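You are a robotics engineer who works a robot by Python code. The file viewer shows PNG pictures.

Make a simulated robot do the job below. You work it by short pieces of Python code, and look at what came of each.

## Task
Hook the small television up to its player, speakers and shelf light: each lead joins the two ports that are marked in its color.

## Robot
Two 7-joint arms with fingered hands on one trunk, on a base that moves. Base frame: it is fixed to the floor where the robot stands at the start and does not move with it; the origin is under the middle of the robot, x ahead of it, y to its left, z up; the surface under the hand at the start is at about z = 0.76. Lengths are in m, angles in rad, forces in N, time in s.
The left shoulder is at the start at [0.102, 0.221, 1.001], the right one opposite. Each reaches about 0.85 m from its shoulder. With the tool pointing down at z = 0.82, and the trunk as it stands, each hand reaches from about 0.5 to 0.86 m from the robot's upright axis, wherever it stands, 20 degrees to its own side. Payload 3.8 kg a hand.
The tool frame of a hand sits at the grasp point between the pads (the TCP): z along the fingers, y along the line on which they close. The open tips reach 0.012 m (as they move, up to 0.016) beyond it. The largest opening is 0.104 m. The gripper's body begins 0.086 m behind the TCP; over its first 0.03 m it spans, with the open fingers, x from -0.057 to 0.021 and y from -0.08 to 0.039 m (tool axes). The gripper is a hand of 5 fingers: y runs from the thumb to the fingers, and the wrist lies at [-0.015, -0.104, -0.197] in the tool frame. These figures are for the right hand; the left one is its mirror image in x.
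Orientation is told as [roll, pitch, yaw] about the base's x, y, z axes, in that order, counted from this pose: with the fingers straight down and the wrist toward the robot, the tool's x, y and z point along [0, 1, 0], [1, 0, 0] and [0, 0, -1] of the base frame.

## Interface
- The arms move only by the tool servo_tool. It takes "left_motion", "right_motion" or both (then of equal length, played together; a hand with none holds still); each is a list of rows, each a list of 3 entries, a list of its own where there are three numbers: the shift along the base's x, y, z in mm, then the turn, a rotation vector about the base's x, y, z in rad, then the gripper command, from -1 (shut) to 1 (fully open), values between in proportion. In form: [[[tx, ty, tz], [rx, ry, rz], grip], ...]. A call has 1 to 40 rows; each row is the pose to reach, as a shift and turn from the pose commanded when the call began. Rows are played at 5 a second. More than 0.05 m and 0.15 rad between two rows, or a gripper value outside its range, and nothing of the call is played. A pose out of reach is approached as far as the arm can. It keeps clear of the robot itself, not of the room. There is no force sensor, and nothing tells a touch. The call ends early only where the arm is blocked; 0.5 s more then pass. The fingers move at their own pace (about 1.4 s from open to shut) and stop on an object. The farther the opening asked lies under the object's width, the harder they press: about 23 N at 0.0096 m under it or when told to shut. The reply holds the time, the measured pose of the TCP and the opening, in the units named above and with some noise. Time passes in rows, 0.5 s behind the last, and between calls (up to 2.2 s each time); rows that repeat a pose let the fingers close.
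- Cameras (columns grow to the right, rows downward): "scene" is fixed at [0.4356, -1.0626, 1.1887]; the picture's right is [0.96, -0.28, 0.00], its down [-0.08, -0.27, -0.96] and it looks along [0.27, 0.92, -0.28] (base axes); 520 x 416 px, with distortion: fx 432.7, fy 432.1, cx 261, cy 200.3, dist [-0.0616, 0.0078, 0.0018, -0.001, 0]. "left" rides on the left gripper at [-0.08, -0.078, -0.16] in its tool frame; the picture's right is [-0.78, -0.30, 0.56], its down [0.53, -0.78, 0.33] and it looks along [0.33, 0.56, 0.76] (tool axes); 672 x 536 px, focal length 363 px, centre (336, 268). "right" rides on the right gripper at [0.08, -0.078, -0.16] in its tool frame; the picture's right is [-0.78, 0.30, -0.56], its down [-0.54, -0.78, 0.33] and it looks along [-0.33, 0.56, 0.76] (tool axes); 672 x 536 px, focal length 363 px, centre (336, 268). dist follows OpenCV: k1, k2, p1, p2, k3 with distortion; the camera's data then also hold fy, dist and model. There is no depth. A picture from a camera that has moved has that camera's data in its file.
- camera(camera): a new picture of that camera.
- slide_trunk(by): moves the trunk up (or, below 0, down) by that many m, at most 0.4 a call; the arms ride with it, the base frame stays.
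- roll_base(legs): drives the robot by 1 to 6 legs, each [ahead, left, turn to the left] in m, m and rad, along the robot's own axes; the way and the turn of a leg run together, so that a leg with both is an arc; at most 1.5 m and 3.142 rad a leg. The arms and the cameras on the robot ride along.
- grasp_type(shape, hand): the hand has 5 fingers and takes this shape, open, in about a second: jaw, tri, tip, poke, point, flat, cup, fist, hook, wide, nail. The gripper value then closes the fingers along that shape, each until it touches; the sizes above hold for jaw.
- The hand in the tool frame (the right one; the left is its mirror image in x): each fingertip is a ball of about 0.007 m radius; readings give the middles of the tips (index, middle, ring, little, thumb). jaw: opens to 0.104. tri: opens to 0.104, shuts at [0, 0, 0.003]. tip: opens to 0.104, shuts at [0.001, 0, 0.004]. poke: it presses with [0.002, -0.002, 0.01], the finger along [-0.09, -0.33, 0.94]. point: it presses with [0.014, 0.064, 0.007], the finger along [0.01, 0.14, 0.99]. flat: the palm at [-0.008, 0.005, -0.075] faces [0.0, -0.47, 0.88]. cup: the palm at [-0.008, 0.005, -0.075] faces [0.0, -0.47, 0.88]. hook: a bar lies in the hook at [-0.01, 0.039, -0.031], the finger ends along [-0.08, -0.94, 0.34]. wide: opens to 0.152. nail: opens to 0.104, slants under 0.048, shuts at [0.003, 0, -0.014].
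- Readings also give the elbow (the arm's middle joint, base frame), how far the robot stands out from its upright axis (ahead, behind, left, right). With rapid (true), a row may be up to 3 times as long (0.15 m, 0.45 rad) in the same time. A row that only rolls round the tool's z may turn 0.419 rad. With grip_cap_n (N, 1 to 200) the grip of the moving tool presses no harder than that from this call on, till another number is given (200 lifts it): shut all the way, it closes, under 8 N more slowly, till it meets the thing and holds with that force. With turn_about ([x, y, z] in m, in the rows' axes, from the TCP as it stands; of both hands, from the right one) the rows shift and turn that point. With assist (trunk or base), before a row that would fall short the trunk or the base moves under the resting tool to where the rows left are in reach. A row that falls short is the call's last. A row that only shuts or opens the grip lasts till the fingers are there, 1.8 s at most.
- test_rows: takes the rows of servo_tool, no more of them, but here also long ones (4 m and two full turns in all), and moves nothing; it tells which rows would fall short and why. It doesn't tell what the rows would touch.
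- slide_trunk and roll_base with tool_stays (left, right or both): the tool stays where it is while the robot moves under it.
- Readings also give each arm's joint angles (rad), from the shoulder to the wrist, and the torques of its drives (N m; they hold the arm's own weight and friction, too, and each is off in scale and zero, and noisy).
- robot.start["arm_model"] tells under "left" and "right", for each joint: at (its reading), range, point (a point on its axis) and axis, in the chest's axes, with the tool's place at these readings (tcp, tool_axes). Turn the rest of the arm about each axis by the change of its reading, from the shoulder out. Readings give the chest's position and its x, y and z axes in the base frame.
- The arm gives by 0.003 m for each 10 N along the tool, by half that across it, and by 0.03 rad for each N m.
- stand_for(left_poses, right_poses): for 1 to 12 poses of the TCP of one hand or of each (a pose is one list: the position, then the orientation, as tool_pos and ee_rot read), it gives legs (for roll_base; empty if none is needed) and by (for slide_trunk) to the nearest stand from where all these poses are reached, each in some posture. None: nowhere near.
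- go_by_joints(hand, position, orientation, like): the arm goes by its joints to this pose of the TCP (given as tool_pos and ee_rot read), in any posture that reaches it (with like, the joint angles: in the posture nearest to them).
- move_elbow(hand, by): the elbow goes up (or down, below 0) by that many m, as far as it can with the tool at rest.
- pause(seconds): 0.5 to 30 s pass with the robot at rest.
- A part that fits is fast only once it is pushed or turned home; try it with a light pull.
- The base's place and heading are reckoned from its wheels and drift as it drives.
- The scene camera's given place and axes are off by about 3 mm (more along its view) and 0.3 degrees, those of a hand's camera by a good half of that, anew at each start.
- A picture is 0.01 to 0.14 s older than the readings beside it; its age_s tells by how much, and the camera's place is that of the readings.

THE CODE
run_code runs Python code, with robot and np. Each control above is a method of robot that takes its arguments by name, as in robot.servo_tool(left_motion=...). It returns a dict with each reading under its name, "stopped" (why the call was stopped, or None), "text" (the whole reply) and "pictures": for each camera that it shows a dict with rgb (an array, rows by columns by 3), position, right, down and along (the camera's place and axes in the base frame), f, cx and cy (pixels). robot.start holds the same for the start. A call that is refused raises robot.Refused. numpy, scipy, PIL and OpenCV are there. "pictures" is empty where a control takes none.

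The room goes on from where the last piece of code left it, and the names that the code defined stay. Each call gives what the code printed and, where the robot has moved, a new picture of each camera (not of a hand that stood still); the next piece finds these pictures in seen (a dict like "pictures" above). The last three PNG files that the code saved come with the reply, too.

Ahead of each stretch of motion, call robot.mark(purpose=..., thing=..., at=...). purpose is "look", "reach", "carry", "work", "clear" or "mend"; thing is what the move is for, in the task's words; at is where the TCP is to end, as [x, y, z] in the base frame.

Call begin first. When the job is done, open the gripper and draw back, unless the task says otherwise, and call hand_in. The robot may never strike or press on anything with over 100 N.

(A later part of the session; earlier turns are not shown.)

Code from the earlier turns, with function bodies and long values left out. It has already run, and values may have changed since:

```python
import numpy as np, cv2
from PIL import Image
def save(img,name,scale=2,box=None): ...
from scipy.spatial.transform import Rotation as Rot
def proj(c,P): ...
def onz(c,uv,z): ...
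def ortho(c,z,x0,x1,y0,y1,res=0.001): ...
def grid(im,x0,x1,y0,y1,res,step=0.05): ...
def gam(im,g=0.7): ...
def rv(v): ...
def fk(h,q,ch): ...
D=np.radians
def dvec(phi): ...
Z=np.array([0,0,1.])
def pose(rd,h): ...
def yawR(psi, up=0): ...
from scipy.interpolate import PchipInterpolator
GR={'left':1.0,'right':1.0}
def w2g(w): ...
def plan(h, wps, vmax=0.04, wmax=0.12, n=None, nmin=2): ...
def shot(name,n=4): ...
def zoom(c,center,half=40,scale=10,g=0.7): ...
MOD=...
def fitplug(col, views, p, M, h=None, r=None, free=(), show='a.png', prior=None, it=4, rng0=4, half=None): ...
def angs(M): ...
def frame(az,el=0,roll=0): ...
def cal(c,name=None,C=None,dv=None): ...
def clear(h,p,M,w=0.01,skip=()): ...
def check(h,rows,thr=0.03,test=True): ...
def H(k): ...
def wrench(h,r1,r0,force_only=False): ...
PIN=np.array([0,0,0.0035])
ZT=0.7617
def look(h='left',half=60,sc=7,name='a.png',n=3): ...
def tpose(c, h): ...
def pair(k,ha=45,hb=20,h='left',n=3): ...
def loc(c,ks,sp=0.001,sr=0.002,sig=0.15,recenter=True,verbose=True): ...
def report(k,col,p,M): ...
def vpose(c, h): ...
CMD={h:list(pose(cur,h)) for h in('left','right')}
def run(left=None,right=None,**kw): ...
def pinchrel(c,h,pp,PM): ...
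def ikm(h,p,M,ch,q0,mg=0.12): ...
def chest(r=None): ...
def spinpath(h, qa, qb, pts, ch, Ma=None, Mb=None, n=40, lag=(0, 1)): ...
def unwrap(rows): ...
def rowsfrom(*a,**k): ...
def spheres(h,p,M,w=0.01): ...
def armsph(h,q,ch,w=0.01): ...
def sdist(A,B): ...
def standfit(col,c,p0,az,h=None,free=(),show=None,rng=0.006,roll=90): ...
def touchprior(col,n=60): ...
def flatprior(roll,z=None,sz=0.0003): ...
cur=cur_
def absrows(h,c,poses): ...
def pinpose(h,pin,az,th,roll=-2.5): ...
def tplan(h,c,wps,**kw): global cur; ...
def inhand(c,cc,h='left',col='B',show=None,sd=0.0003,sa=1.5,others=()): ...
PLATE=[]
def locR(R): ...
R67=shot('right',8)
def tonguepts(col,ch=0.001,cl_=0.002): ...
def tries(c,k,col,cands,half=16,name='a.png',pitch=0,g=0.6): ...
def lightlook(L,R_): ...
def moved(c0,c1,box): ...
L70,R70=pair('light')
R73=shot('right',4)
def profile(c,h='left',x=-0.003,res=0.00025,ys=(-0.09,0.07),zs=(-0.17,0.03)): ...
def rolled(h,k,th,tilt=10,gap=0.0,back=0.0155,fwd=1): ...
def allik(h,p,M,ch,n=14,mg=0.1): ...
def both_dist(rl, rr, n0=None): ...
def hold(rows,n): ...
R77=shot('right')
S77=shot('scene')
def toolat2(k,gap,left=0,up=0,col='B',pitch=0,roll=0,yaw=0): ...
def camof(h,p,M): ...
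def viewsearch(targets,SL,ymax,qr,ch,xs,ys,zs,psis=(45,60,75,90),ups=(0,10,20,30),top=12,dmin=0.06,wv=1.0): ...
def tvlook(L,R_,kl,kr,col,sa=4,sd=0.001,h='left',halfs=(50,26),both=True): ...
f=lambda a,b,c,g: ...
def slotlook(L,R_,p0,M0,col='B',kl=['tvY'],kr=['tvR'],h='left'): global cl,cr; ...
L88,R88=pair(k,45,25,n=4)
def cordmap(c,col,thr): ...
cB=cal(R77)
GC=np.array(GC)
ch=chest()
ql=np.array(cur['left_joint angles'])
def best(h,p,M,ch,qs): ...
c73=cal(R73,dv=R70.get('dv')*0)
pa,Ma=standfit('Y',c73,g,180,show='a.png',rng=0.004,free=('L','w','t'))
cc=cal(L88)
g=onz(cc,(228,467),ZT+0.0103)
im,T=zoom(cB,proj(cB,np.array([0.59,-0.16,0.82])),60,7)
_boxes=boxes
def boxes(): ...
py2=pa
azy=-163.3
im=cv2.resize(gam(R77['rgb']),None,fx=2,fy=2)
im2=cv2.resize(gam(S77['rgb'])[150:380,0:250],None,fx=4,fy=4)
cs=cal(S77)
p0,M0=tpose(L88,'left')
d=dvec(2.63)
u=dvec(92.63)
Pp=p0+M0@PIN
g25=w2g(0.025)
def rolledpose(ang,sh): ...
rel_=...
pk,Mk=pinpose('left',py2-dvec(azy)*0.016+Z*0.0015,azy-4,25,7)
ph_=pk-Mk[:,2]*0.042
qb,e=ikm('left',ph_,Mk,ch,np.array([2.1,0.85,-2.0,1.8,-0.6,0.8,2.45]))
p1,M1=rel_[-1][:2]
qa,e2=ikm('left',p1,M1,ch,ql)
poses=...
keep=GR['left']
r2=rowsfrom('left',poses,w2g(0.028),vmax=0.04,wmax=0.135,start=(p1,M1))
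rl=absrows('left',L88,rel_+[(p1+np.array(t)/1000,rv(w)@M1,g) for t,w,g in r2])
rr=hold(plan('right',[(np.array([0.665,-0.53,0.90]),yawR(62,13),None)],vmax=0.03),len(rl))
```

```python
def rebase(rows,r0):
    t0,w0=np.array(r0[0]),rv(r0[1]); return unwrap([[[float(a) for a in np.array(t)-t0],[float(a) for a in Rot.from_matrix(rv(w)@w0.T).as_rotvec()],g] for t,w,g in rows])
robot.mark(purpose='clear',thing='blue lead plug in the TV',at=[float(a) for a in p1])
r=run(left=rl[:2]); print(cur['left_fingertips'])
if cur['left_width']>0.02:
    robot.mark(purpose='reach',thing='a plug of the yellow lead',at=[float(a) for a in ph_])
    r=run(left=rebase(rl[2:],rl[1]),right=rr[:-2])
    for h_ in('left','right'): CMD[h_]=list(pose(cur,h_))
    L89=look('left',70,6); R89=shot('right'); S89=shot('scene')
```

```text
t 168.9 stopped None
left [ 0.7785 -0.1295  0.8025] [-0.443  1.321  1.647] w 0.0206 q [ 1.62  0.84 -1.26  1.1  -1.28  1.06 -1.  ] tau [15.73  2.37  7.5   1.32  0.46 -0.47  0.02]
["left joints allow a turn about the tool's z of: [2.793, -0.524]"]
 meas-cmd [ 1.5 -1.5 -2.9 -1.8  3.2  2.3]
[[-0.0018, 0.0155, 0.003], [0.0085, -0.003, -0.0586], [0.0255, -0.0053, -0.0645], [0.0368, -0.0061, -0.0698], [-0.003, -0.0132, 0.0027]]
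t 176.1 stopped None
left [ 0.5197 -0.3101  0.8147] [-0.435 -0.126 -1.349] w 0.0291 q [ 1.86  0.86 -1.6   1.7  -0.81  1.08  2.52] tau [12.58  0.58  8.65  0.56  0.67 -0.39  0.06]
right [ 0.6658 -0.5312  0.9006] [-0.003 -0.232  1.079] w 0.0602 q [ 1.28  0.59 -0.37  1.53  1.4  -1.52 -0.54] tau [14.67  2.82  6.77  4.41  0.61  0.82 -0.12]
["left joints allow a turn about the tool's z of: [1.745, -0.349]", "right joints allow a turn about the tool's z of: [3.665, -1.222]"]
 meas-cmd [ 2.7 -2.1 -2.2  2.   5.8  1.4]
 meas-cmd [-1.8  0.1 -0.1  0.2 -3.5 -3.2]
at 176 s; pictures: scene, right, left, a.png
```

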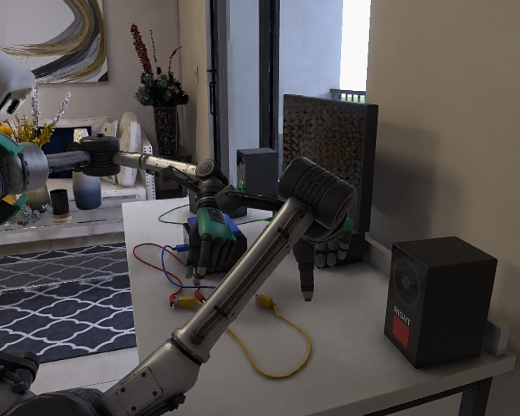

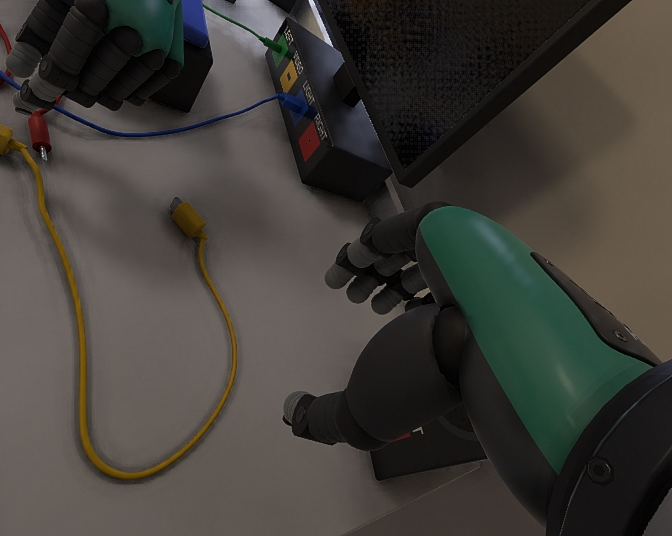

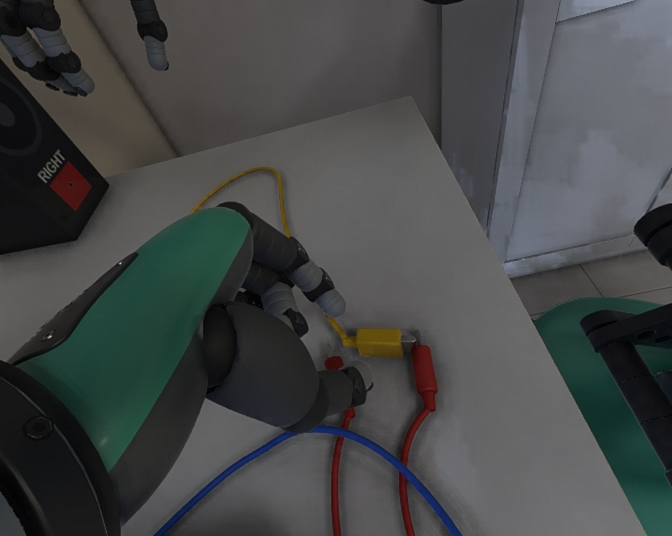

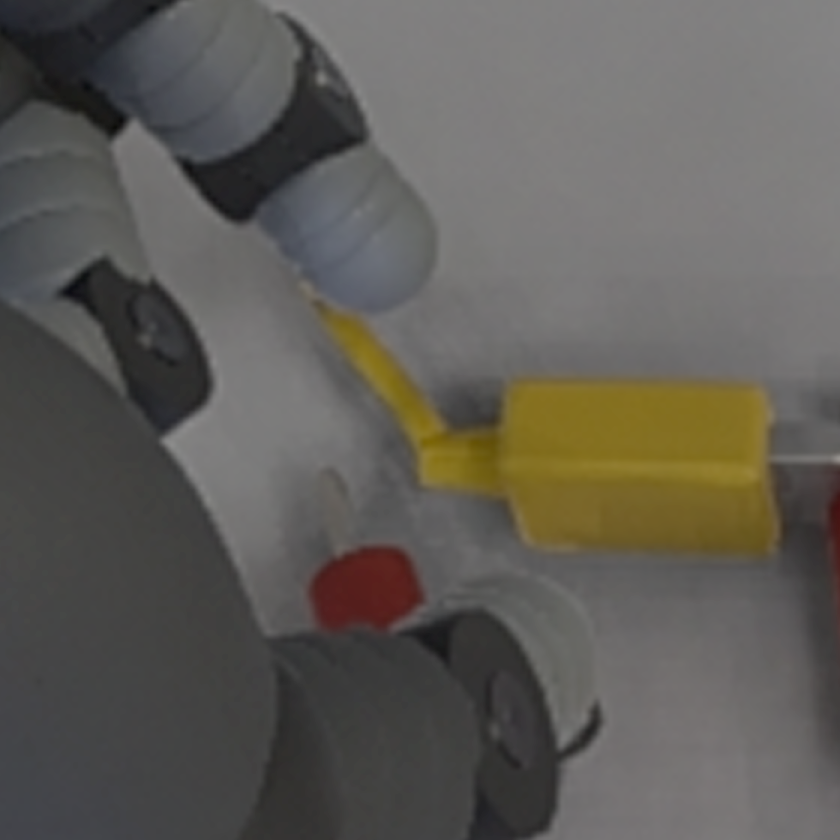

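```python
cc=cal(L89); g=onz(cc,(400,343),ZT+0.0098); print(g)
py2,My2=standfit('Y',cc,g,178,h='left',show=None,rng=0.004,free=('L','w','t'))
py2,My2=fitplug('Y',[cc],py2,My2,'left',cur,prior=touchprior('Y'),show='a.png'); azy=angs(My2)[0]
for th in(25,28,31):
    for ro in(7,10):
        p,M=pinpose('left',py2-dvec(azy)*0.017+Z*0.001,azy,th,ro); q,e=ikm('left',p,M,ch,np.array(cur['left_joint angles']))
        SL=armsph('left',q,ch)[0][27:34]; top=min(np.linalg.norm(np.clip(np.abs(s_[:3]-boxes()['lighttop'][0])-boxes()['lighttop'][2],0,None))-s_[3] for s_ in SL)
        print(th,ro,q.round(2),{a:(round(float(b[0]),3),b[1]) for a,b in clear('left',p,M,0.022).items() if b[0]<0.04},'forearm %.3f'%top)
im=grid(gam(ortho(cc,ZT+0.006,0.42,0.60,-0.40,-0.2,0.00025)),0.42,0.60,-0.40,-0.2,0.00025,0.02); Image.fromarray(im).save('b.png')
```

```text
[ 0.4888 -0.3218  0.7715]
plug [ 0.4887 -0.3217  0.7716] az 168.2 el -0.0 roll 90.0 n [158] med res 0.01 px sd mm [0.11 0.08 0.06] deg [0.3 0.3 0.2] {'L': np.float64(0.0266), 'w': np.float64(0.018), 't': np.float64(0.0113)}
plug [ 0.4883 -0.3215  0.7717] az 169.2 el -2.0 roll 92.5 n [160] med res 0.04 px sd mm [0.11 0.09 0.1 ] deg [0.3 0.3 0. ] {}
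25 7 [ 1.85  0.62 -1.69  1.46 -0.71  1.32  2.16] {'table': (0.001, 0), 'lighttop': (0.03, 22)} forearm 0.048
25 10 [ 1.84  0.64 -1.69  1.45 -0.67  1.32  2.11] {'light': (0.034, 22), 'table': (0.0, 0), 'lighttop': (0.022, 22)} forearm 0.039
28 7 [ 1.83  0.59 -1.67  1.4  -0.7   1.38  2.17] {'light': (0.038, 22), 'table': (0.001, 0), 'lighttop': (0.026, 22)} forearm 0.044
28 10 [ 1.82  0.6  -1.67  1.4  -0.66  1.37  2.12] {'light': (0.029, 22), 'table': (0.0, 0), 'lighttop': (0.017, 22)} forearm 0.035
31 7 [ 1.8   0.56 -1.64  1.35 -0.7   1.43  2.19] {'light': (0.033, 22), 'table': (0.001, 0), 'lighttop': (0.022, 22)} forearm 0.039
31 10 [ 1.77  0.57 -1.63  1.34 -0.67  1.44  2.15] {'light': (0.024, 22), 'table': (0.0, 0), 'lighttop': (0.013, 22)} forearm 0.030
at 176 s; pictures: a.png, b.png
```

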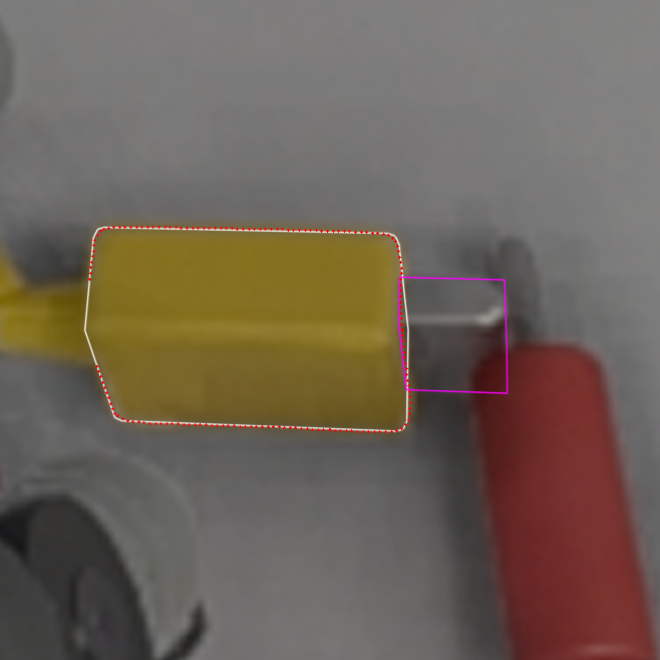

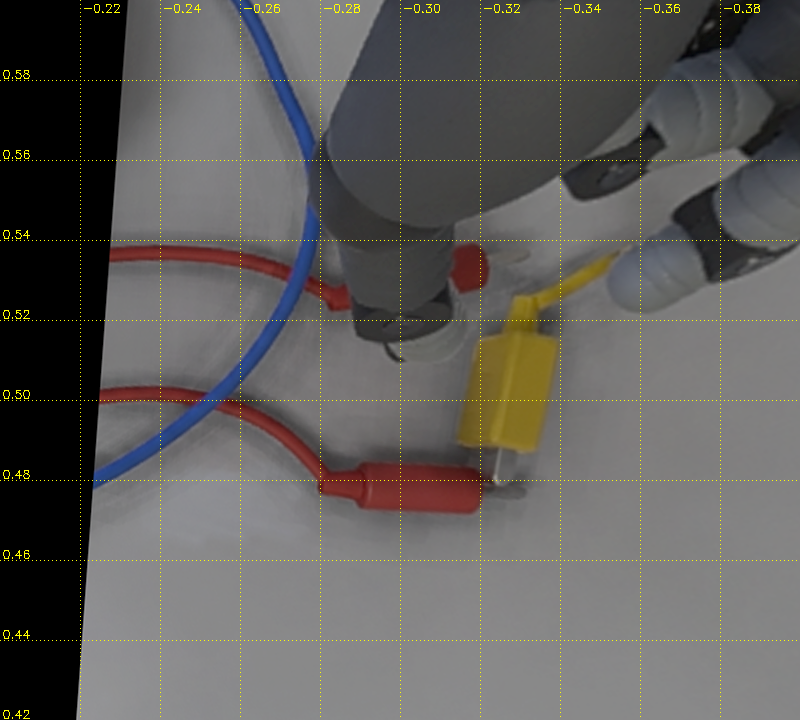

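```python
MOD['Y'].update(L=0.0270,w=0.019,t=0.0108); azy=168.5
piny=np.r_[py2[:2],ZT+0.0095]-dvec(azy)*0.017+Z*0.0008
pk,Mk=pinpose('left',piny,azy,29.5,9.5)
rows=tplan('left',L89,[(pk+Z*0.02-dvec(azy)*0.002,Mk,w2g(0.025)),(pk,Mk,w2g(0.022))],vmax=0.014,wmax=0.11)
check('left',rows,test=False)
robot.mark(purpose='reach',thing='a plug of the yellow lead',at=[float(a) for a in pk])
pre=cur; r=run(left=rows)
L90=look('left',60,7); S90=shot('scene')
p_,M_=fitplug('Y',[cal(L90)],np.r_[py2[:2],ZT+0.0095],frame(azy,0,90),'left',cur,prior=flatprior(90,ZT+0.0095),show='c.png'); pinchrel(L90,'left',p_,M_)
save(gam(S90['rgb']),'b.png',6,(150,170,290,320))
```

```text
8 rows; clearance {'light': (0.0277, 'part', 22, 'row', 7), 'table': (-0.0003, 'part', 0, 'row', 7), 'lighttop': (0.0164, 'part', 22, 'row', 7)}
t 178.2 stopped None
left [ 0.5059 -0.324   0.7755] [-0.512 -0.169 -1.766] w 0.0223 q [ 1.75  0.59 -1.58  1.37 -0.72  1.43  2.17] tau [15.2   0.39  8.07  1.1   0.97  0.02  0.05]
["left joints allow a turn about the tool's z of: [0.873, -0.698]"]
 meas-cmd [-1.3  1.3  0.7 -3.  -4.2  5.1]
plug [ 0.4897 -0.3203  0.7712] az 168.3 el -0.1 roll 90.1 n [125] med res 0.03 px sd mm [0.05 0.1  0.06] deg [0.2 0.4 0.2] {}
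pinch in the plug frame [-16.2   0.7  -0.8] tips [[-15.8, 4.1, -13.6], [-17.3, 0.9, 11.1]]
at 178 s; pictures: scene, left, a.png, c.png, b.png
```

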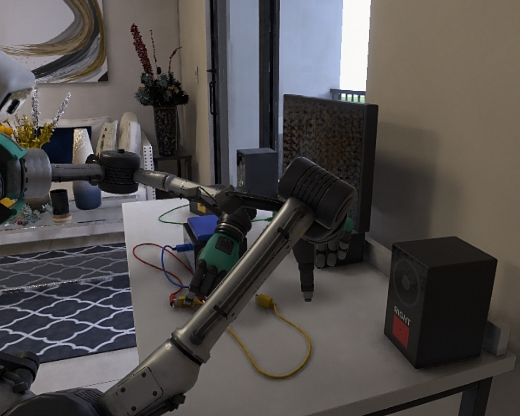

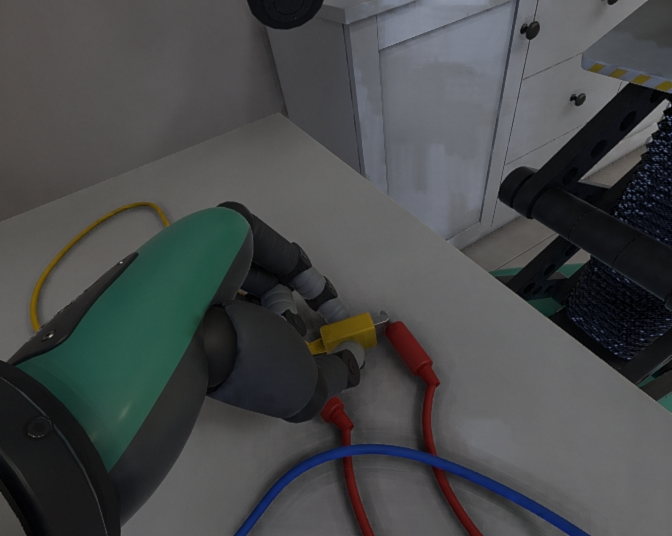

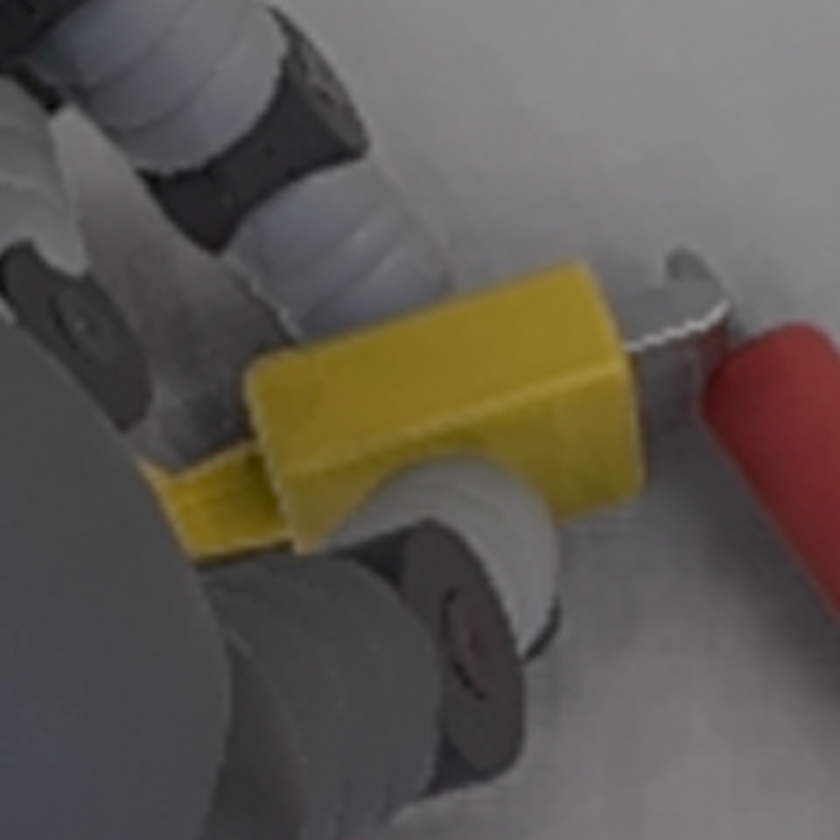

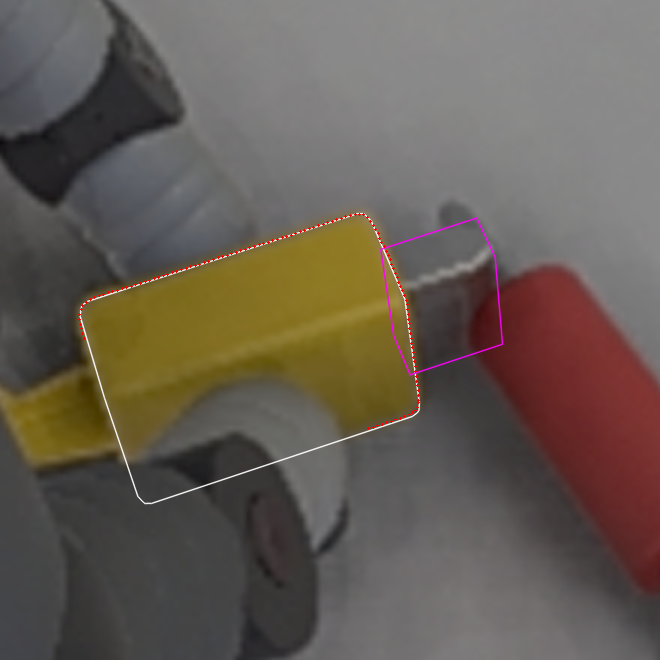

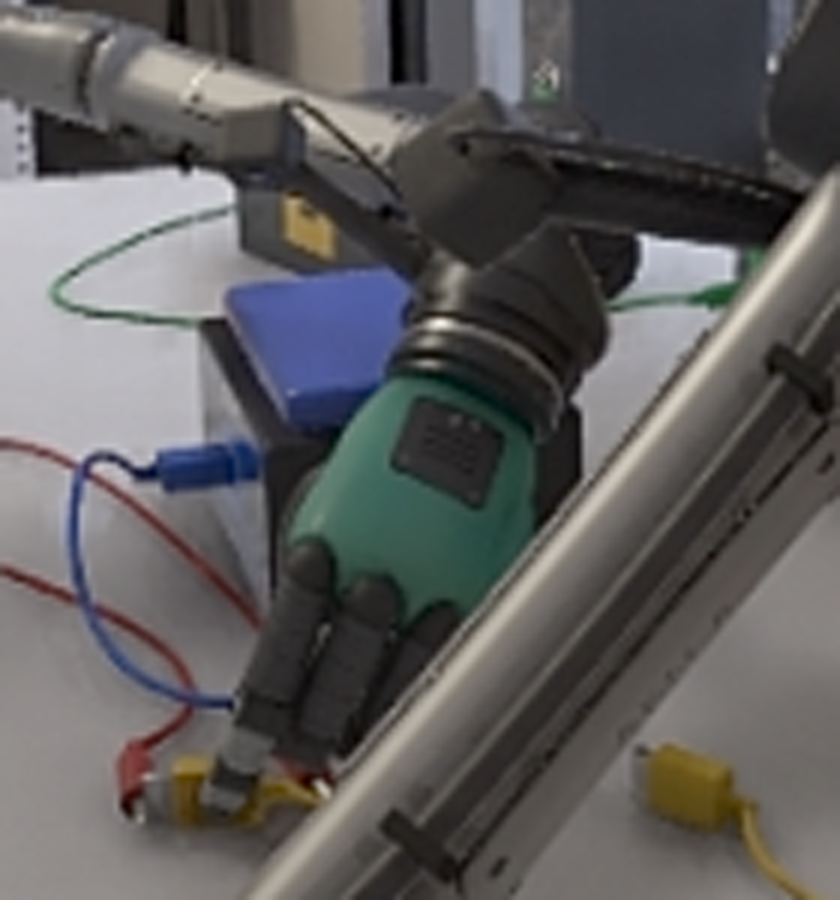

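```python
print(cur['left_fingertips'],L89['cur']['left_fingertips'])
r=run(left=[[[0,0,0],[0,0,0],-1]],grip_cap_n=18)
L91=look('left',60,7)
p_,M_=fitplug('Y',[cal(L91)],p_,M_,'left',cur,prior=touchprior('Y'),show='c.png'); pinchrel(L91,'left',p_,M_)
pt,Mt=tpose(L91,'left'); PT=Mt.T@(p_-pt); MT=Mt.T@M_; print(PT,MT); print(wrench('left',cur,L90['cur'],True))
```

```text
[[-0.001, 0.0132, 0.0026], [0.0077, -0.0041, -0.0509], [0.0251, -0.0071, -0.0592], [0.0371, -0.0081, -0.065], [0.0, -0.0117, 0.001]] [[-0.0002, 0.0213, 0.0039], [0.0088, -0.0038, -0.0478], [0.025, -0.0073, -0.0557], [0.036, -0.0094, -0.0623], [0.0001, -0.0225, 0.003]]
t 179.5 stopped None
left [ 0.5061 -0.3239  0.776 ] [-0.511 -0.169 -1.766] w 0.0141 q [ 1.75  0.59 -1.58  1.37 -0.72  1.43  2.17] tau [14.51 -1.07  7.6   0.44  0.86  0.08  0.01]
["left joints allow a turn about the tool's z of: [0.873, -0.698]"]
 meas-cmd [-1.1  1.4  1.2 -3.2 -5.1  5.2]
plug [ 0.4896 -0.3193  0.7716] az 163.0 el -0.4 roll 95.4 n [102] med res 0.02 px sd mm [0.07 0.09 0.1 ] deg [0.5 0.5 0.6] {}
pinch in the plug frame [-15.9   2.1  -0.1] tips [[-16.8, 3.8, -10.9], [-16.5, 4.0, 10.1]]
[-0.0128 -0.0019  0.013 ] [[-0.8716 -0.4872  0.0535]
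 [-0.1013  0.0722 -0.9922]
 [ 0.4796 -0.8703 -0.1123]]
[0.4129 0.1478 1.112 ]
at 180 s; pictures: scene, left, a.png, c.png
```

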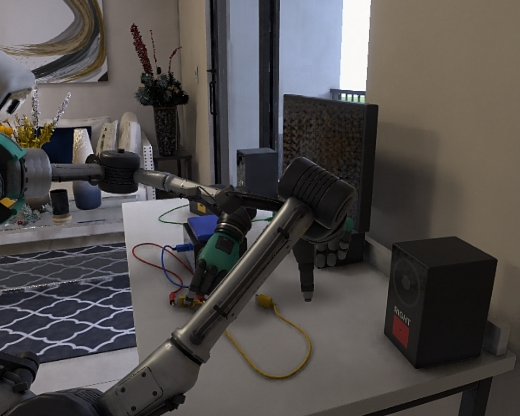

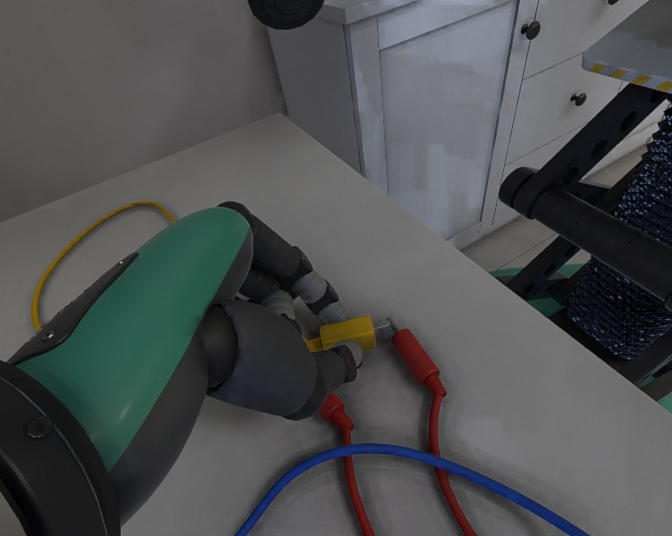

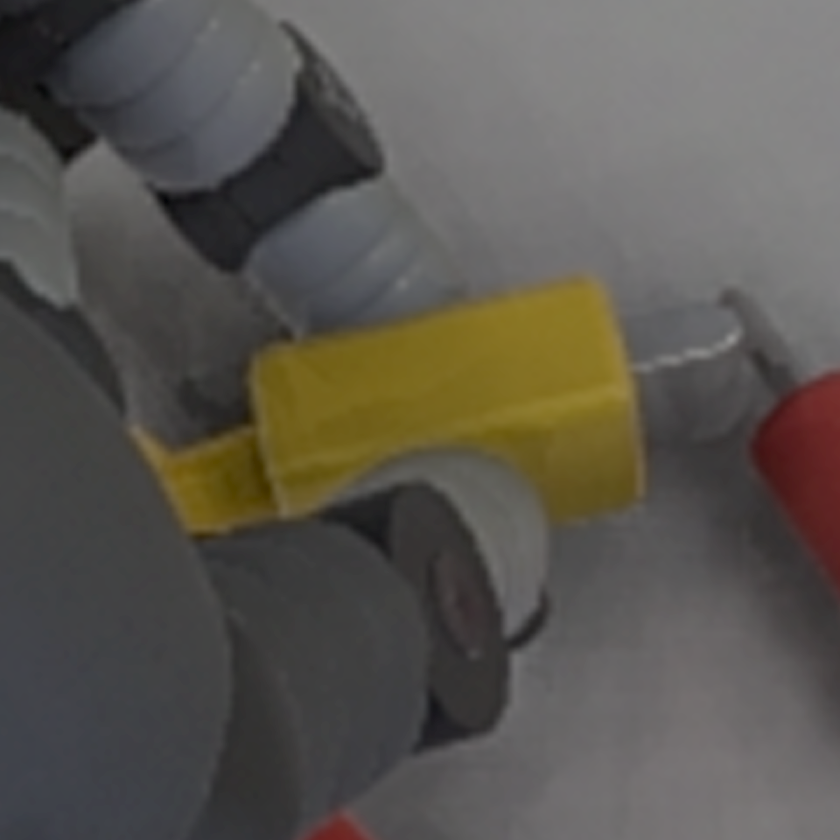

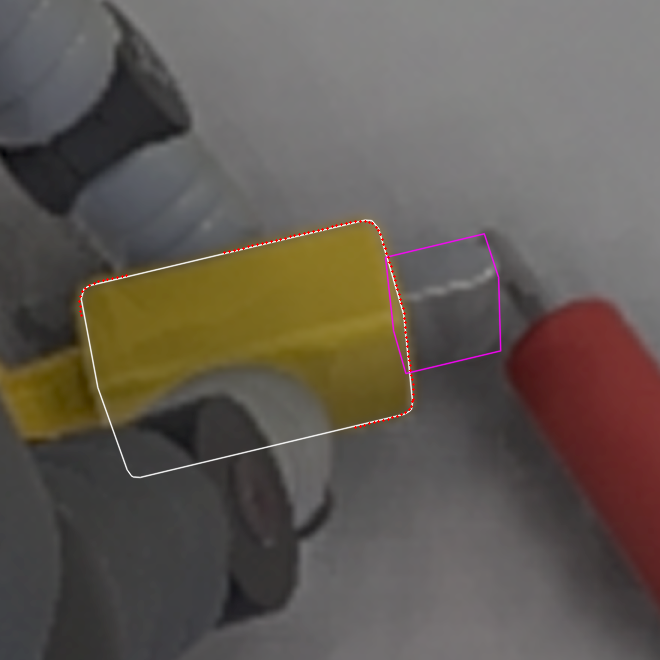

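```python
k='tvY'; d=dvec(2.63); u=dvec(92.63)
GP=np.array([np.r_[H('tvG')-a*d,0.00575] for a in np.arange(0.004,0.024,0.004)]+[np.r_[H('tvG')-0.033*d,0.0035]])
for gap,up in((0.025,0.03),(0.02,0.01),(0.008,0.006),(0,0),(-0.012,0)):
    pf,Mf=toolat2(k,gap,0,up,'Y',roll=1.5); S_=spheres('left',pf,Mf,0.008)
    print(gap,up,{a:(round(float(b[0]),4),b[1]) for a,b in clear('left',pf,Mf,0.007).items() if b[0]<0.035},'green plug %.4f'%sdist(S_,GP),'cord %.4f'%sdist(S_,np.c_[GC[:6],[0.002]*6]))
ch=chest(); qa=np.array(cur['left_joint angles']); qr=np.array(cur['right_joint angles'])
pe,Me=toolat2(k,0.008,0,0.007,'Y',roll=1.5)
qb,e=ikm('left',pe,Me,ch,np.array([1.75,0.93,-1.53,1.0,-0.95,0.96,-1.18])); print(qb.round(2),e)
SLf=armsph('left',qb,ch)[0]
viewsearch([(H('tvY'),2.6)],SLf,-0.2,qr,ch,np.arange(0.62,0.75,0.04),np.arange(-0.34,-0.23,0.03),(0.87,0.90,0.93),psis=(30,45,60),ups=(0,10,20),top=6)
```

```text
0.025 0.03 {'light': (0.0263, 18), 'table': (0.0346, 12)} green plug 0.0321 cord 0.0180
0.02 0.01 {'light': (0.029, 18), 'table': (0.0146, 12)} green plug 0.0282 cord 0.0056
0.008 0.006 {'tvbase': (0.0241, 0), 'table': (0.0106, 12)} green plug 0.0192 cord 0.0019
0 0 {'tvbase': (0.0161, 0), 'table': (0.0046, 12)} green plug 0.0172 cord 0.0012
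-0.012 0 {'tvbase': (0.0041, 0), 'table': (0.0046, 12)} green plug 0.0093 cord -0.0007
[ 1.75  0.92 -1.51  0.94 -0.87  1.12 -1.19] 1.55459081910958e-07
0.806 [ 0.74 -0.25  0.87] 30 20 [166. 164.] 0.34 cam [ 0.59 -0.24  0.99] q [ 1.59  0.12 -1.07  1.29  0.64 -1.02  0.55] elbow [ 0.42 -0.6   0.92] d 0.16
0.815 [ 0.74 -0.25  0.87] 30 10 [184. 135.] 0.33 cam [ 0.61 -0.23  1.01] q [ 1.69  0.02 -1.06  1.09  0.8  -1.14  0.43] elbow [ 0.42 -0.57  0.95] d 0.16
0.842 [ 0.7  -0.25  0.87] 30 20 [204. 163.] 0.36 cam [ 0.55 -0.24  0.99] q [ 1.57  0.2  -1.1   1.49  0.61 -1.1   0.67] elbow [ 0.41 -0.62  0.92] d 0.17
0.845 [ 0.7  -0.25  0.87] 30 10 [223. 132.] 0.36 cam [ 0.57 -0.23  1.01] q [ 1.65  0.11 -1.09  1.32  0.77 -1.22  0.56] elbow [ 0.42 -0.59  0.94] d 0.16
0.856 [ 0.74 -0.28  0.87] 30 20 [145. 137.] 0.35 cam [ 0.59 -0.27  0.99] q [ 1.49  0.16 -0.94  1.37  0.61 -1.07  0.45] elbow [ 0.41 -0.61  0.9 ] d 0.19
0.86 [ 0.74 -0.28  0.87] 30 10 [163. 106.] 0.35 cam [ 0.61 -0.26  1.01] q [ 1.72  0.14 -1.13  1.18  0.89 -1.12  0.45] elbow [ 0.42 -0.6   0.96] d 0.19
at 180 s; pictures: none, as the robot has not moved
```

```python
pe,Me=toolat2(k,0.024,0,0.04,'Y',roll=1.5); qb,e=ikm('left',pe,Me,ch,qb)
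pts=[pt,pt+[0.004,-0.003,0.045],[0.545,-0.31,0.93],[0.63,-0.22,1.01],[0.705,-0.10,1.01],[0.738,-0.055,0.93],pe]
poses=spinpath('left',qa,qb,pts,ch,Mt,Me,n=60,lag=(0.06,0.88))
rl=rowsfrom('left',poses,-1,vmax=0.034,wmax=0.125,start=(pt,Mt))
check('left',rl); both_dist(rl,[[[0,0,0],[0,0,0],0]]*len(rl))
for i in range(0,len(rl),3):
    M=rv(rl[i][1])@Mt; p=pt+np.array(rl[i][0])/1000; print(i,(p+M@PT).round(3),np.round(angs(M@MT)),'to y1 %.2f'%np.linalg.norm(p-[0.66,-0.385,0.77]),{a:round(float(b[0]),3) for a,b in clear('left',p,M,0.008).items() if b[0]<0.05})
```

```text
31 rows; clearance {'light': (0.0266, 'part', 18, 'row', 30), 'table': (0.0147, 'part', 0, 'row', 0), 'lighttop': (0.0293, 'part', 22, 'row', 0)}
['every row is in reach']
arm distance [0.17 0.16 0.15 0.16 0.16 0.17 0.17 0.18 0.19 0.2  0.21 0.23 0.24 0.25 0.26 0.27 0.29 0.3  0.32 0.34 0.36 0.37 0.38 0.4  0.41 0.42 0.42 0.42 0.42
 0.42 0.42]
end q [ 1.48  0.94 -0.94  1.09 -1.24  1.28 -1.01] [ 1.28  0.59 -0.37  1.53  1.39 -1.52 -0.54]
0 [ 0.49  -0.321  0.784] [163.  -0.  95.] to y1 0.17 {'light': 0.042, 'table': 0.016, 'lighttop': 0.03}
3 [ 0.502 -0.32   0.848] [159. -13.  98.] to y1 0.18 {}
6 [ 0.526 -0.31   0.901] [151. -32.  99.] to y1 0.20 {}
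9 [ 0.559 -0.29   0.943] [139. -50.  92.] to y1 0.23 {}
12 [ 0.602 -0.251  0.98 ] [111. -64.  69.] to y1 0.27 {}
15 [ 0.644 -0.207  0.993] [ 63. -64.  26.] to y1 0.30 {}
18 [ 0.684 -0.153  0.996] [ 34. -51.   2.] to y1 0.33 {}
21 [ 0.718 -0.104  1.   ] [ 20. -34.  -5.] to y1 0.37 {}
24 [ 0.744 -0.07   0.971] [ 11. -16.  -4.] to y1 0.38 {}
27 [ 0.759 -0.059  0.91 ] [3. 0. 1.] to y1 0.37 {}
30 [ 0.764 -0.064  0.84 ] [3. 0. 1.] to y1 0.34 {'light': 0.027, 'tvbase': 0.041, 'table': 0.044, 'lighttop': 0.037}
at 180 s; pictures: scene
```

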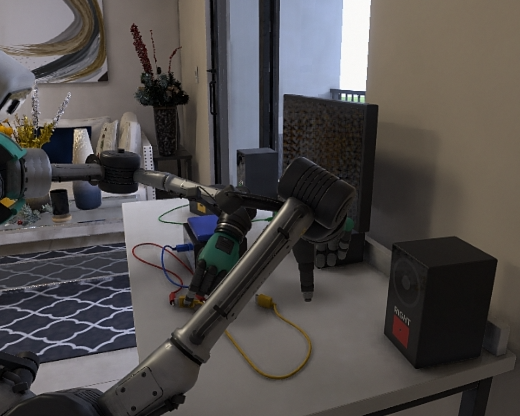

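```python
def levelpath(pts,a0,a1,n=60,ly=(0.05,0.85),lr=(0.1,0.85),dip=0):
    pts=np.array(pts); s=np.r_[0,np.cumsum(np.linalg.norm(np.diff(pts,axis=0),axis=1))]; f=PchipInterpolator(s/s[-1],pts); out=[]
    sm=lambda t,l:(lambda x:0.5*x+0.5*x*x*(3-2*x))(np.clip((t-l[0])/(l[1]-l[0]),0,1))
    for t in np.linspace(0,1,n+1)[1:]:
        uy,ur=sm(t,ly),sm(t,lr)
        out.append((f(t),frame(a0[0]+(a1[0]-a0[0])*uy,a0[1]+(a1[1]-a0[1])*uy-dip*np.sin(np.pi*uy),a0[2]+(a1[2]-a0[2])*ur)@MT.T))
    return out
def qtrace(h,poses,q,step=5):
    for i,(p,M) in enumerate(poses):
        q,e=ikm(h,p,M,chest(),q,0.05)
        if i%step==step-1: print(i,round(e,3),q.round(2),'elbow',fk(h,q,chest())[2][3].round(2),{a:round(float(b[0]),3) for a,b in clear(h,p,M,0.008).items() if b[0]<0.05})
pts=[pt,pt+[0.004,-0.003,0.04],[0.55,-0.305,0.90],[0.635,-0.22,0.965],[0.705,-0.105,0.975],[0.738,-0.055,0.915],pe]
poses=levelpath(pts,angs(Mt@MT),(2.63,0,1.5),dip=15)
qtrace('left',poses,qa)
rl=rowsfrom('left',poses,-1,vmax=0.034,wmax=0.13,start=(pt,Mt)); check('left',rl)
```

```text
4 0.0 [ 1.82  0.55 -1.54  1.34 -0.69  1.53  2.19] elbow [ 0.4  -0.02  0.98] {'table': 0.049}
9 0.0 [ 1.99  0.42 -1.62  1.18 -0.67  1.72  2.04] elbow [ 0.41 -0.05  1.02] {}
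14 0.0 [ 2.18  0.29 -1.78  1.04 -0.66  1.87  1.77] elbow [ 0.41 -0.09  1.07] {}
19 0.0 [ 2.31  0.25 -1.84  1.03 -0.8   1.93  1.47] elbow [ 0.4  -0.1   1.11] {}
24 0.0 [ 2.36  0.34 -1.79  1.16 -1.03  1.91  1.17] elbow [ 0.39 -0.08  1.12] {}
29 0.0 [ 2.4   0.53 -1.76  1.38 -1.22  1.77  0.88] elbow [ 0.37 -0.02  1.12] {}
34 0.0 [ 2.4   0.78 -1.74  1.56 -1.35  1.58  0.53] elbow [0.34 0.04 1.11] {}
39 0.0 [ 2.37  0.99 -1.73  1.6  -1.34  1.36  0.09] elbow [0.3  0.08 1.08] {}
44 0.0 [ 2.28  1.09 -1.72  1.45 -1.14  1.22 -0.42] elbow [0.28 0.1  1.06] {}
49 0.0 [ 2.1   1.06 -1.67  1.18 -0.89  1.21 -0.93] elbow [0.3  0.09 1.03] {}
54 0.0 [ 1.99  1.03 -1.65  1.1  -0.84  1.18 -1.06] elbow [0.31 0.09 1.01] {'light': 0.044, 'lighttop': 0.043}
59 0.0 [ 1.88  1.01 -1.63  1.08 -0.83  1.11 -1.12] elbow [0.31 0.09 0.99] {'light': 0.027, 'tvbase': 0.041, 'table': 0.044, 'lighttop': 0.037}
30 rows; clearance {'light': (0.0266, 'part', 18, 'row', 29), 'table': (0.0147, 'part', 0, 'row', 0), 'lighttop': (0.0294, 'part', 22, 'row', 0)}
['every row is in reach']
at 180 s; pictures: scene
```

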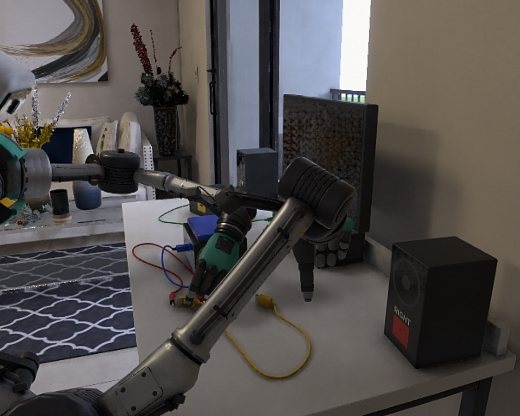

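```python
poses=levelpath(pts,angs(Mt@MT),(2.63,0,1.5),dip=22)
rl=rowsfrom('left',poses,-1,vmax=0.034,wmax=0.13,start=(pt,Mt)); check('left',rl)
robot.mark(purpose='carry',thing='yellow lead plug to the TV',at=[float(a) for a in pe])
r=run(left=rl)
L92=look('left',90,5); R92=shot('right'); S92=shot('scene'); Image.fromarray(gam(R92['rgb'])).save('b.png')
```

```text
30 rows; clearance {'light': (0.0266, 'part', 18, 'row', 29), 'table': (0.0145, 'part', 0, 'row', 0), 'lighttop': (0.0291, 'part', 22, 'row', 0)}
['every row is in reach']
t 186.0 stopped None
left [ 0.7446 -0.0623  0.8396] [0.272 1.432 2.401] w 0.0139 q [ 1.74  1.02 -1.39  1.12 -0.98  1.14 -1.06] tau [14.28  1.27  7.17  0.3   0.58 -0.27  0.02]
["left joints allow a turn about the tool's z of: [1.396, -0.524]"]
 meas-cmd [-2.2 -1.4  1.3  0.2  0.4 -0.2]
at 186 s; pictures: scene, left, a.png, b.png
```

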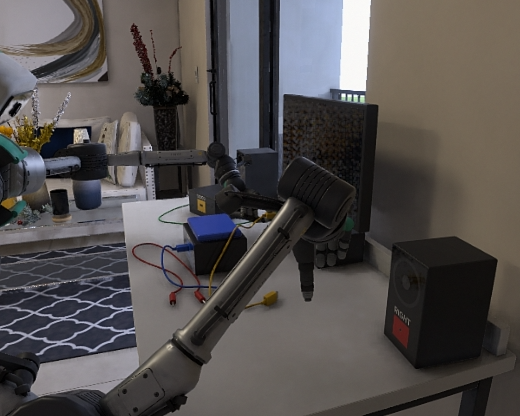

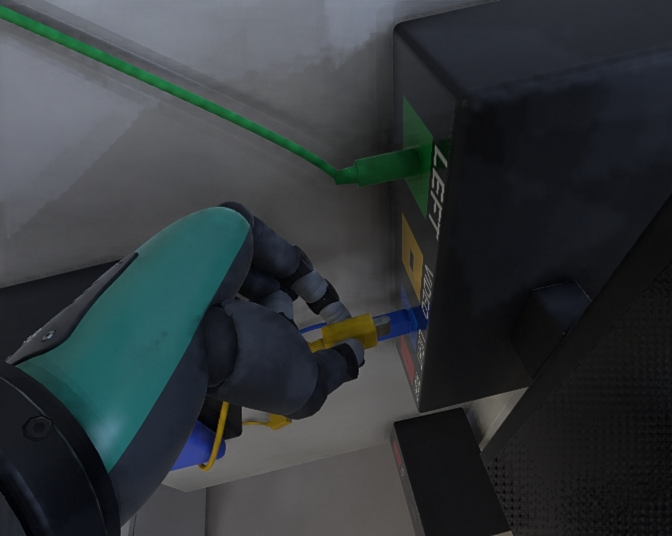

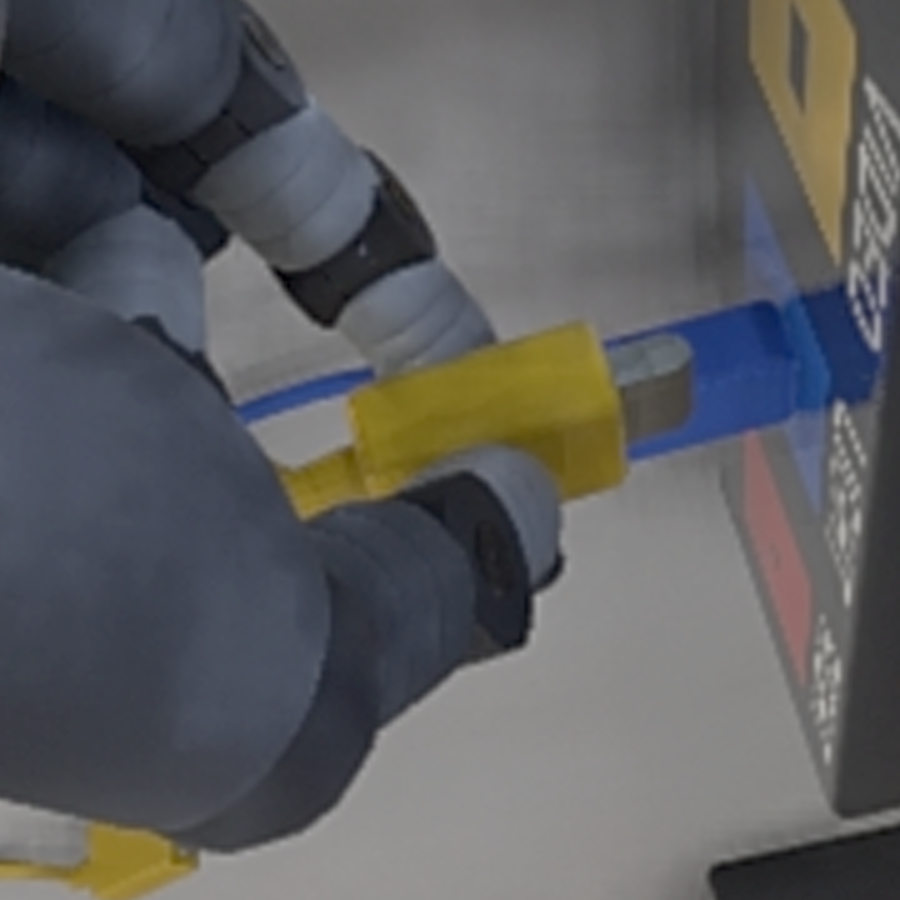

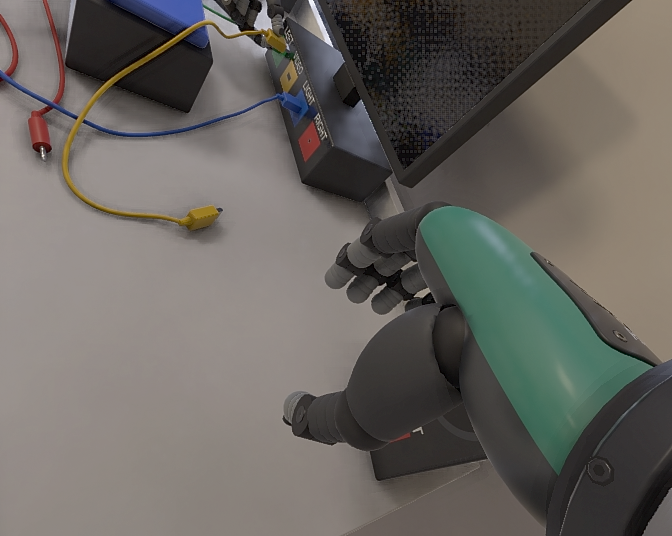

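```python
cl=loc(L92,['tvY','tvR'],sp=0.003,sr=0.004)
pp,PM=inhand(L92,cl,'left','Y',sd=0.0005,sa=8,show='b.png'); report(k,'Y',pp,PM)
pv,Mv=vpose(L92,'left'); PT=Mv.T@(pp-pv); MT=Mv.T@PM; print(PT,MT)
w1=toolat2(k,0.020,0,0.012,'Y',roll=1.5); w2=toolat2(k,0.006,0,0.003,'Y',roll=1.5)
pt,Mt=tpose(L92,'left'); fix=lambda w:(w[0]-pv+pt,w[1]@Mv.T@Mt,-1)
rr=plan('right',[(np.array([0.715,-0.285,0.895]),yawR(35,15),None)],vmax=0.035)
rl=tplan('left',L92,[fix(w1),fix(w2)],n=len(rr))
check('left',rl,test=False); check('right',rr,test=False); both_dist(rl,rr); print(robot.test_rows(left_motion=rl,right_motion=rr)['text'].split('\n')[:-1])
```

```text
left dv [-1.   1.7  1.2 -0.2  0.4  2.6] res [ 0.06 -0.05 -0.18 -0.01 -0.09 -0.02  0.09 -0.02 -0.04  0.07 -0.22  0.1   0.1  -0.03  0.65 -0.1 ] e [np.float64(0.1), np.float64(0.06)]
plug [ 0.7631 -0.0664  0.8382] az 3.0 el -3.8 roll 1.7 n [84] med res 0.03 px sd mm [0.07 0.15 0.1 ] deg [0.5 0.5 0.5] {}
in hand shift [ 0.71  0.56 -0.94] [0. 4. 0.]
tip: gap 25.10 left -2.63 up 37.74 mm; yaw 0.3 pitch -3.8 roll 1.7
[-0.0138 -0.001   0.0129] [[-0.8734 -0.487  -0.0065]
 [-0.0324  0.0715 -0.9969]
 [ 0.486  -0.8705 -0.0782]]
10 rows; clearance {'light': (0.0234, 'part', 18, 'row', 0), 'tvbase': (0.0233, 'part', 6, 'row', 9), 'table': (0.0054, 'part', 12, 'row', 9)}
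10 rows; clearance {}
arm distance [0.41 0.39 0.36 0.33 0.31 0.28 0.26 0.23 0.21 0.2 ]
end q [ 1.67  0.96 -1.39  1.01 -0.92  1.06 -1.21] [ 1.79  0.3  -1.24  1.41  1.   -1.03  0.52]
['every row is in reach', 'left fingertips at the last pose, as now bent (base frame): [[0.767, -0.057, 0.791], [0.727, -0.011, 0.809], [0.709, -0.014, 0.812], [0.696, -0.016, 0.813], [0.767, -0.058, 0.812]]']
at 186 s; pictures: scene, b.png
```

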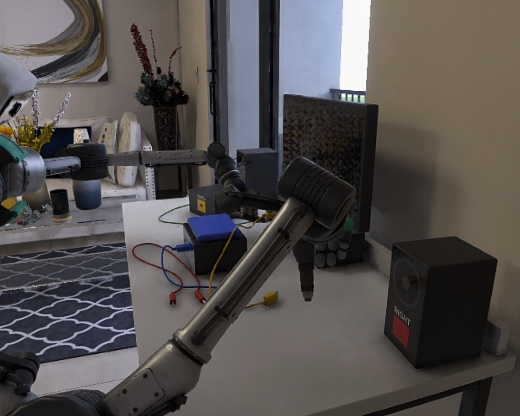

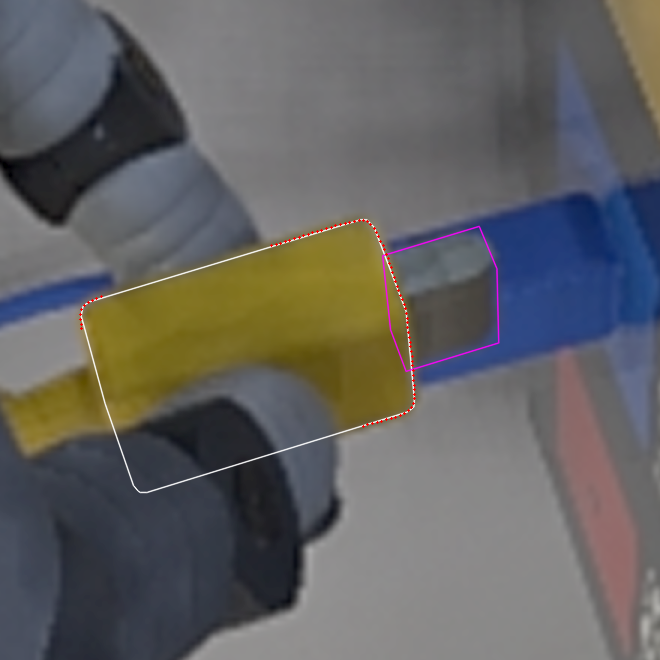

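```python
w1=toolat2(k,0.020,0.001,0.012,'Y',roll=1.5,pitch=-2); w2=toolat2(k,0.006,0.0015,0.003,'Y',roll=1.5,pitch=-1.5)
rl=tplan('left',L92,[fix(w1),fix(w2)],n=len(rr))
robot.mark(purpose='carry',thing='yellow lead plug to the TV',at=[float(a) for a in w2[0]])
pre=cur; r=run(left=rl,right=rr); print(wrench('left',cur,pre,True))
L93,R93=pair(k,45,25,n=4)
pp,PM,cl,cr=tvlook(L93,R93,['tvY'],['tvR','tvB'],'Y',sa=6)
```

```text
t 188.7 stopped None
left [ 0.7649 -0.0546  0.8014] [0.068 1.46  2.194] w 0.0142 q [ 1.66  0.92 -1.37  0.93 -0.94  1.12 -1.22] tau [15.09  2.61  6.84  0.58  0.66 -0.36  0.08]
right [ 0.7156 -0.2843  0.8963] [-0.004 -0.263  0.617] w 0.0602 q [ 1.49  0.12 -0.8   1.4   0.69 -1.25  0.28] tau [16.04 -1.21  7.19  5.24 -0.19  0.99 -0.15]
["left joints allow a turn about the tool's z of: [1.571, -0.349]", "right joints allow a turn about the tool's z of: [1.745, -1.222]"]
 meas-cmd [-0.8  1.1 -1.  -2.7  3.7  0.8]
 meas-cmd [ 0.5  0.8  1.4 -2.5 -3.2  5.1]
[ 0.1714 -0.6097 -0.6762]
left dv [-0.1  0.7 -0.1 -2.2  0.8  1.9] res [-0.19 -0.01 -0.13  0.02  0.11  0.18  0.01  0.08] e [np.float64(0.13)]
right dv [-1.4  0.5 -0.3 -0.5 -3.  -0.9] res [-0.05 -0.04 -0.03  0.02 -0.04 -0.07 -0.03  0.01  0.13  0.09 -0.05  0.07  0.14  0.2   1.29  0.04] e [np.float64(0.02), np.float64(0.09)]
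plug [ 0.7835 -0.0581  0.8009] az 4.0 el -2.7 roll 0.8 n [81] med res 0.05 px sd mm [0.07 0.09 0.07] deg [0.5 0.5 0.5] {}
in hand shift [ 0.03  0.08 -0.14] [-0.7  1.   1.2]
tip: gap 4.43 left 4.84 up 0.68 mm; yaw 1.4 pitch -2.7 roll 0.8
plug [ 0.7838 -0.0603  0.7997] az 4.0 el -2.4 roll 0.2 n [71, 61] med res 0.07 px sd mm [0.06 0.13 0.09] deg [0.5 0.4 0.4] {}
in hand shift [ 0.27 -2.18 -1.3 ] [-1.3  0.7  1.3]
tip: gap 4.22 left 2.62 up -0.49 mm; yaw 1.4 pitch -2.4 roll 0.2
at 189 s; pictures: scene, right, left, c.png, a.png
```

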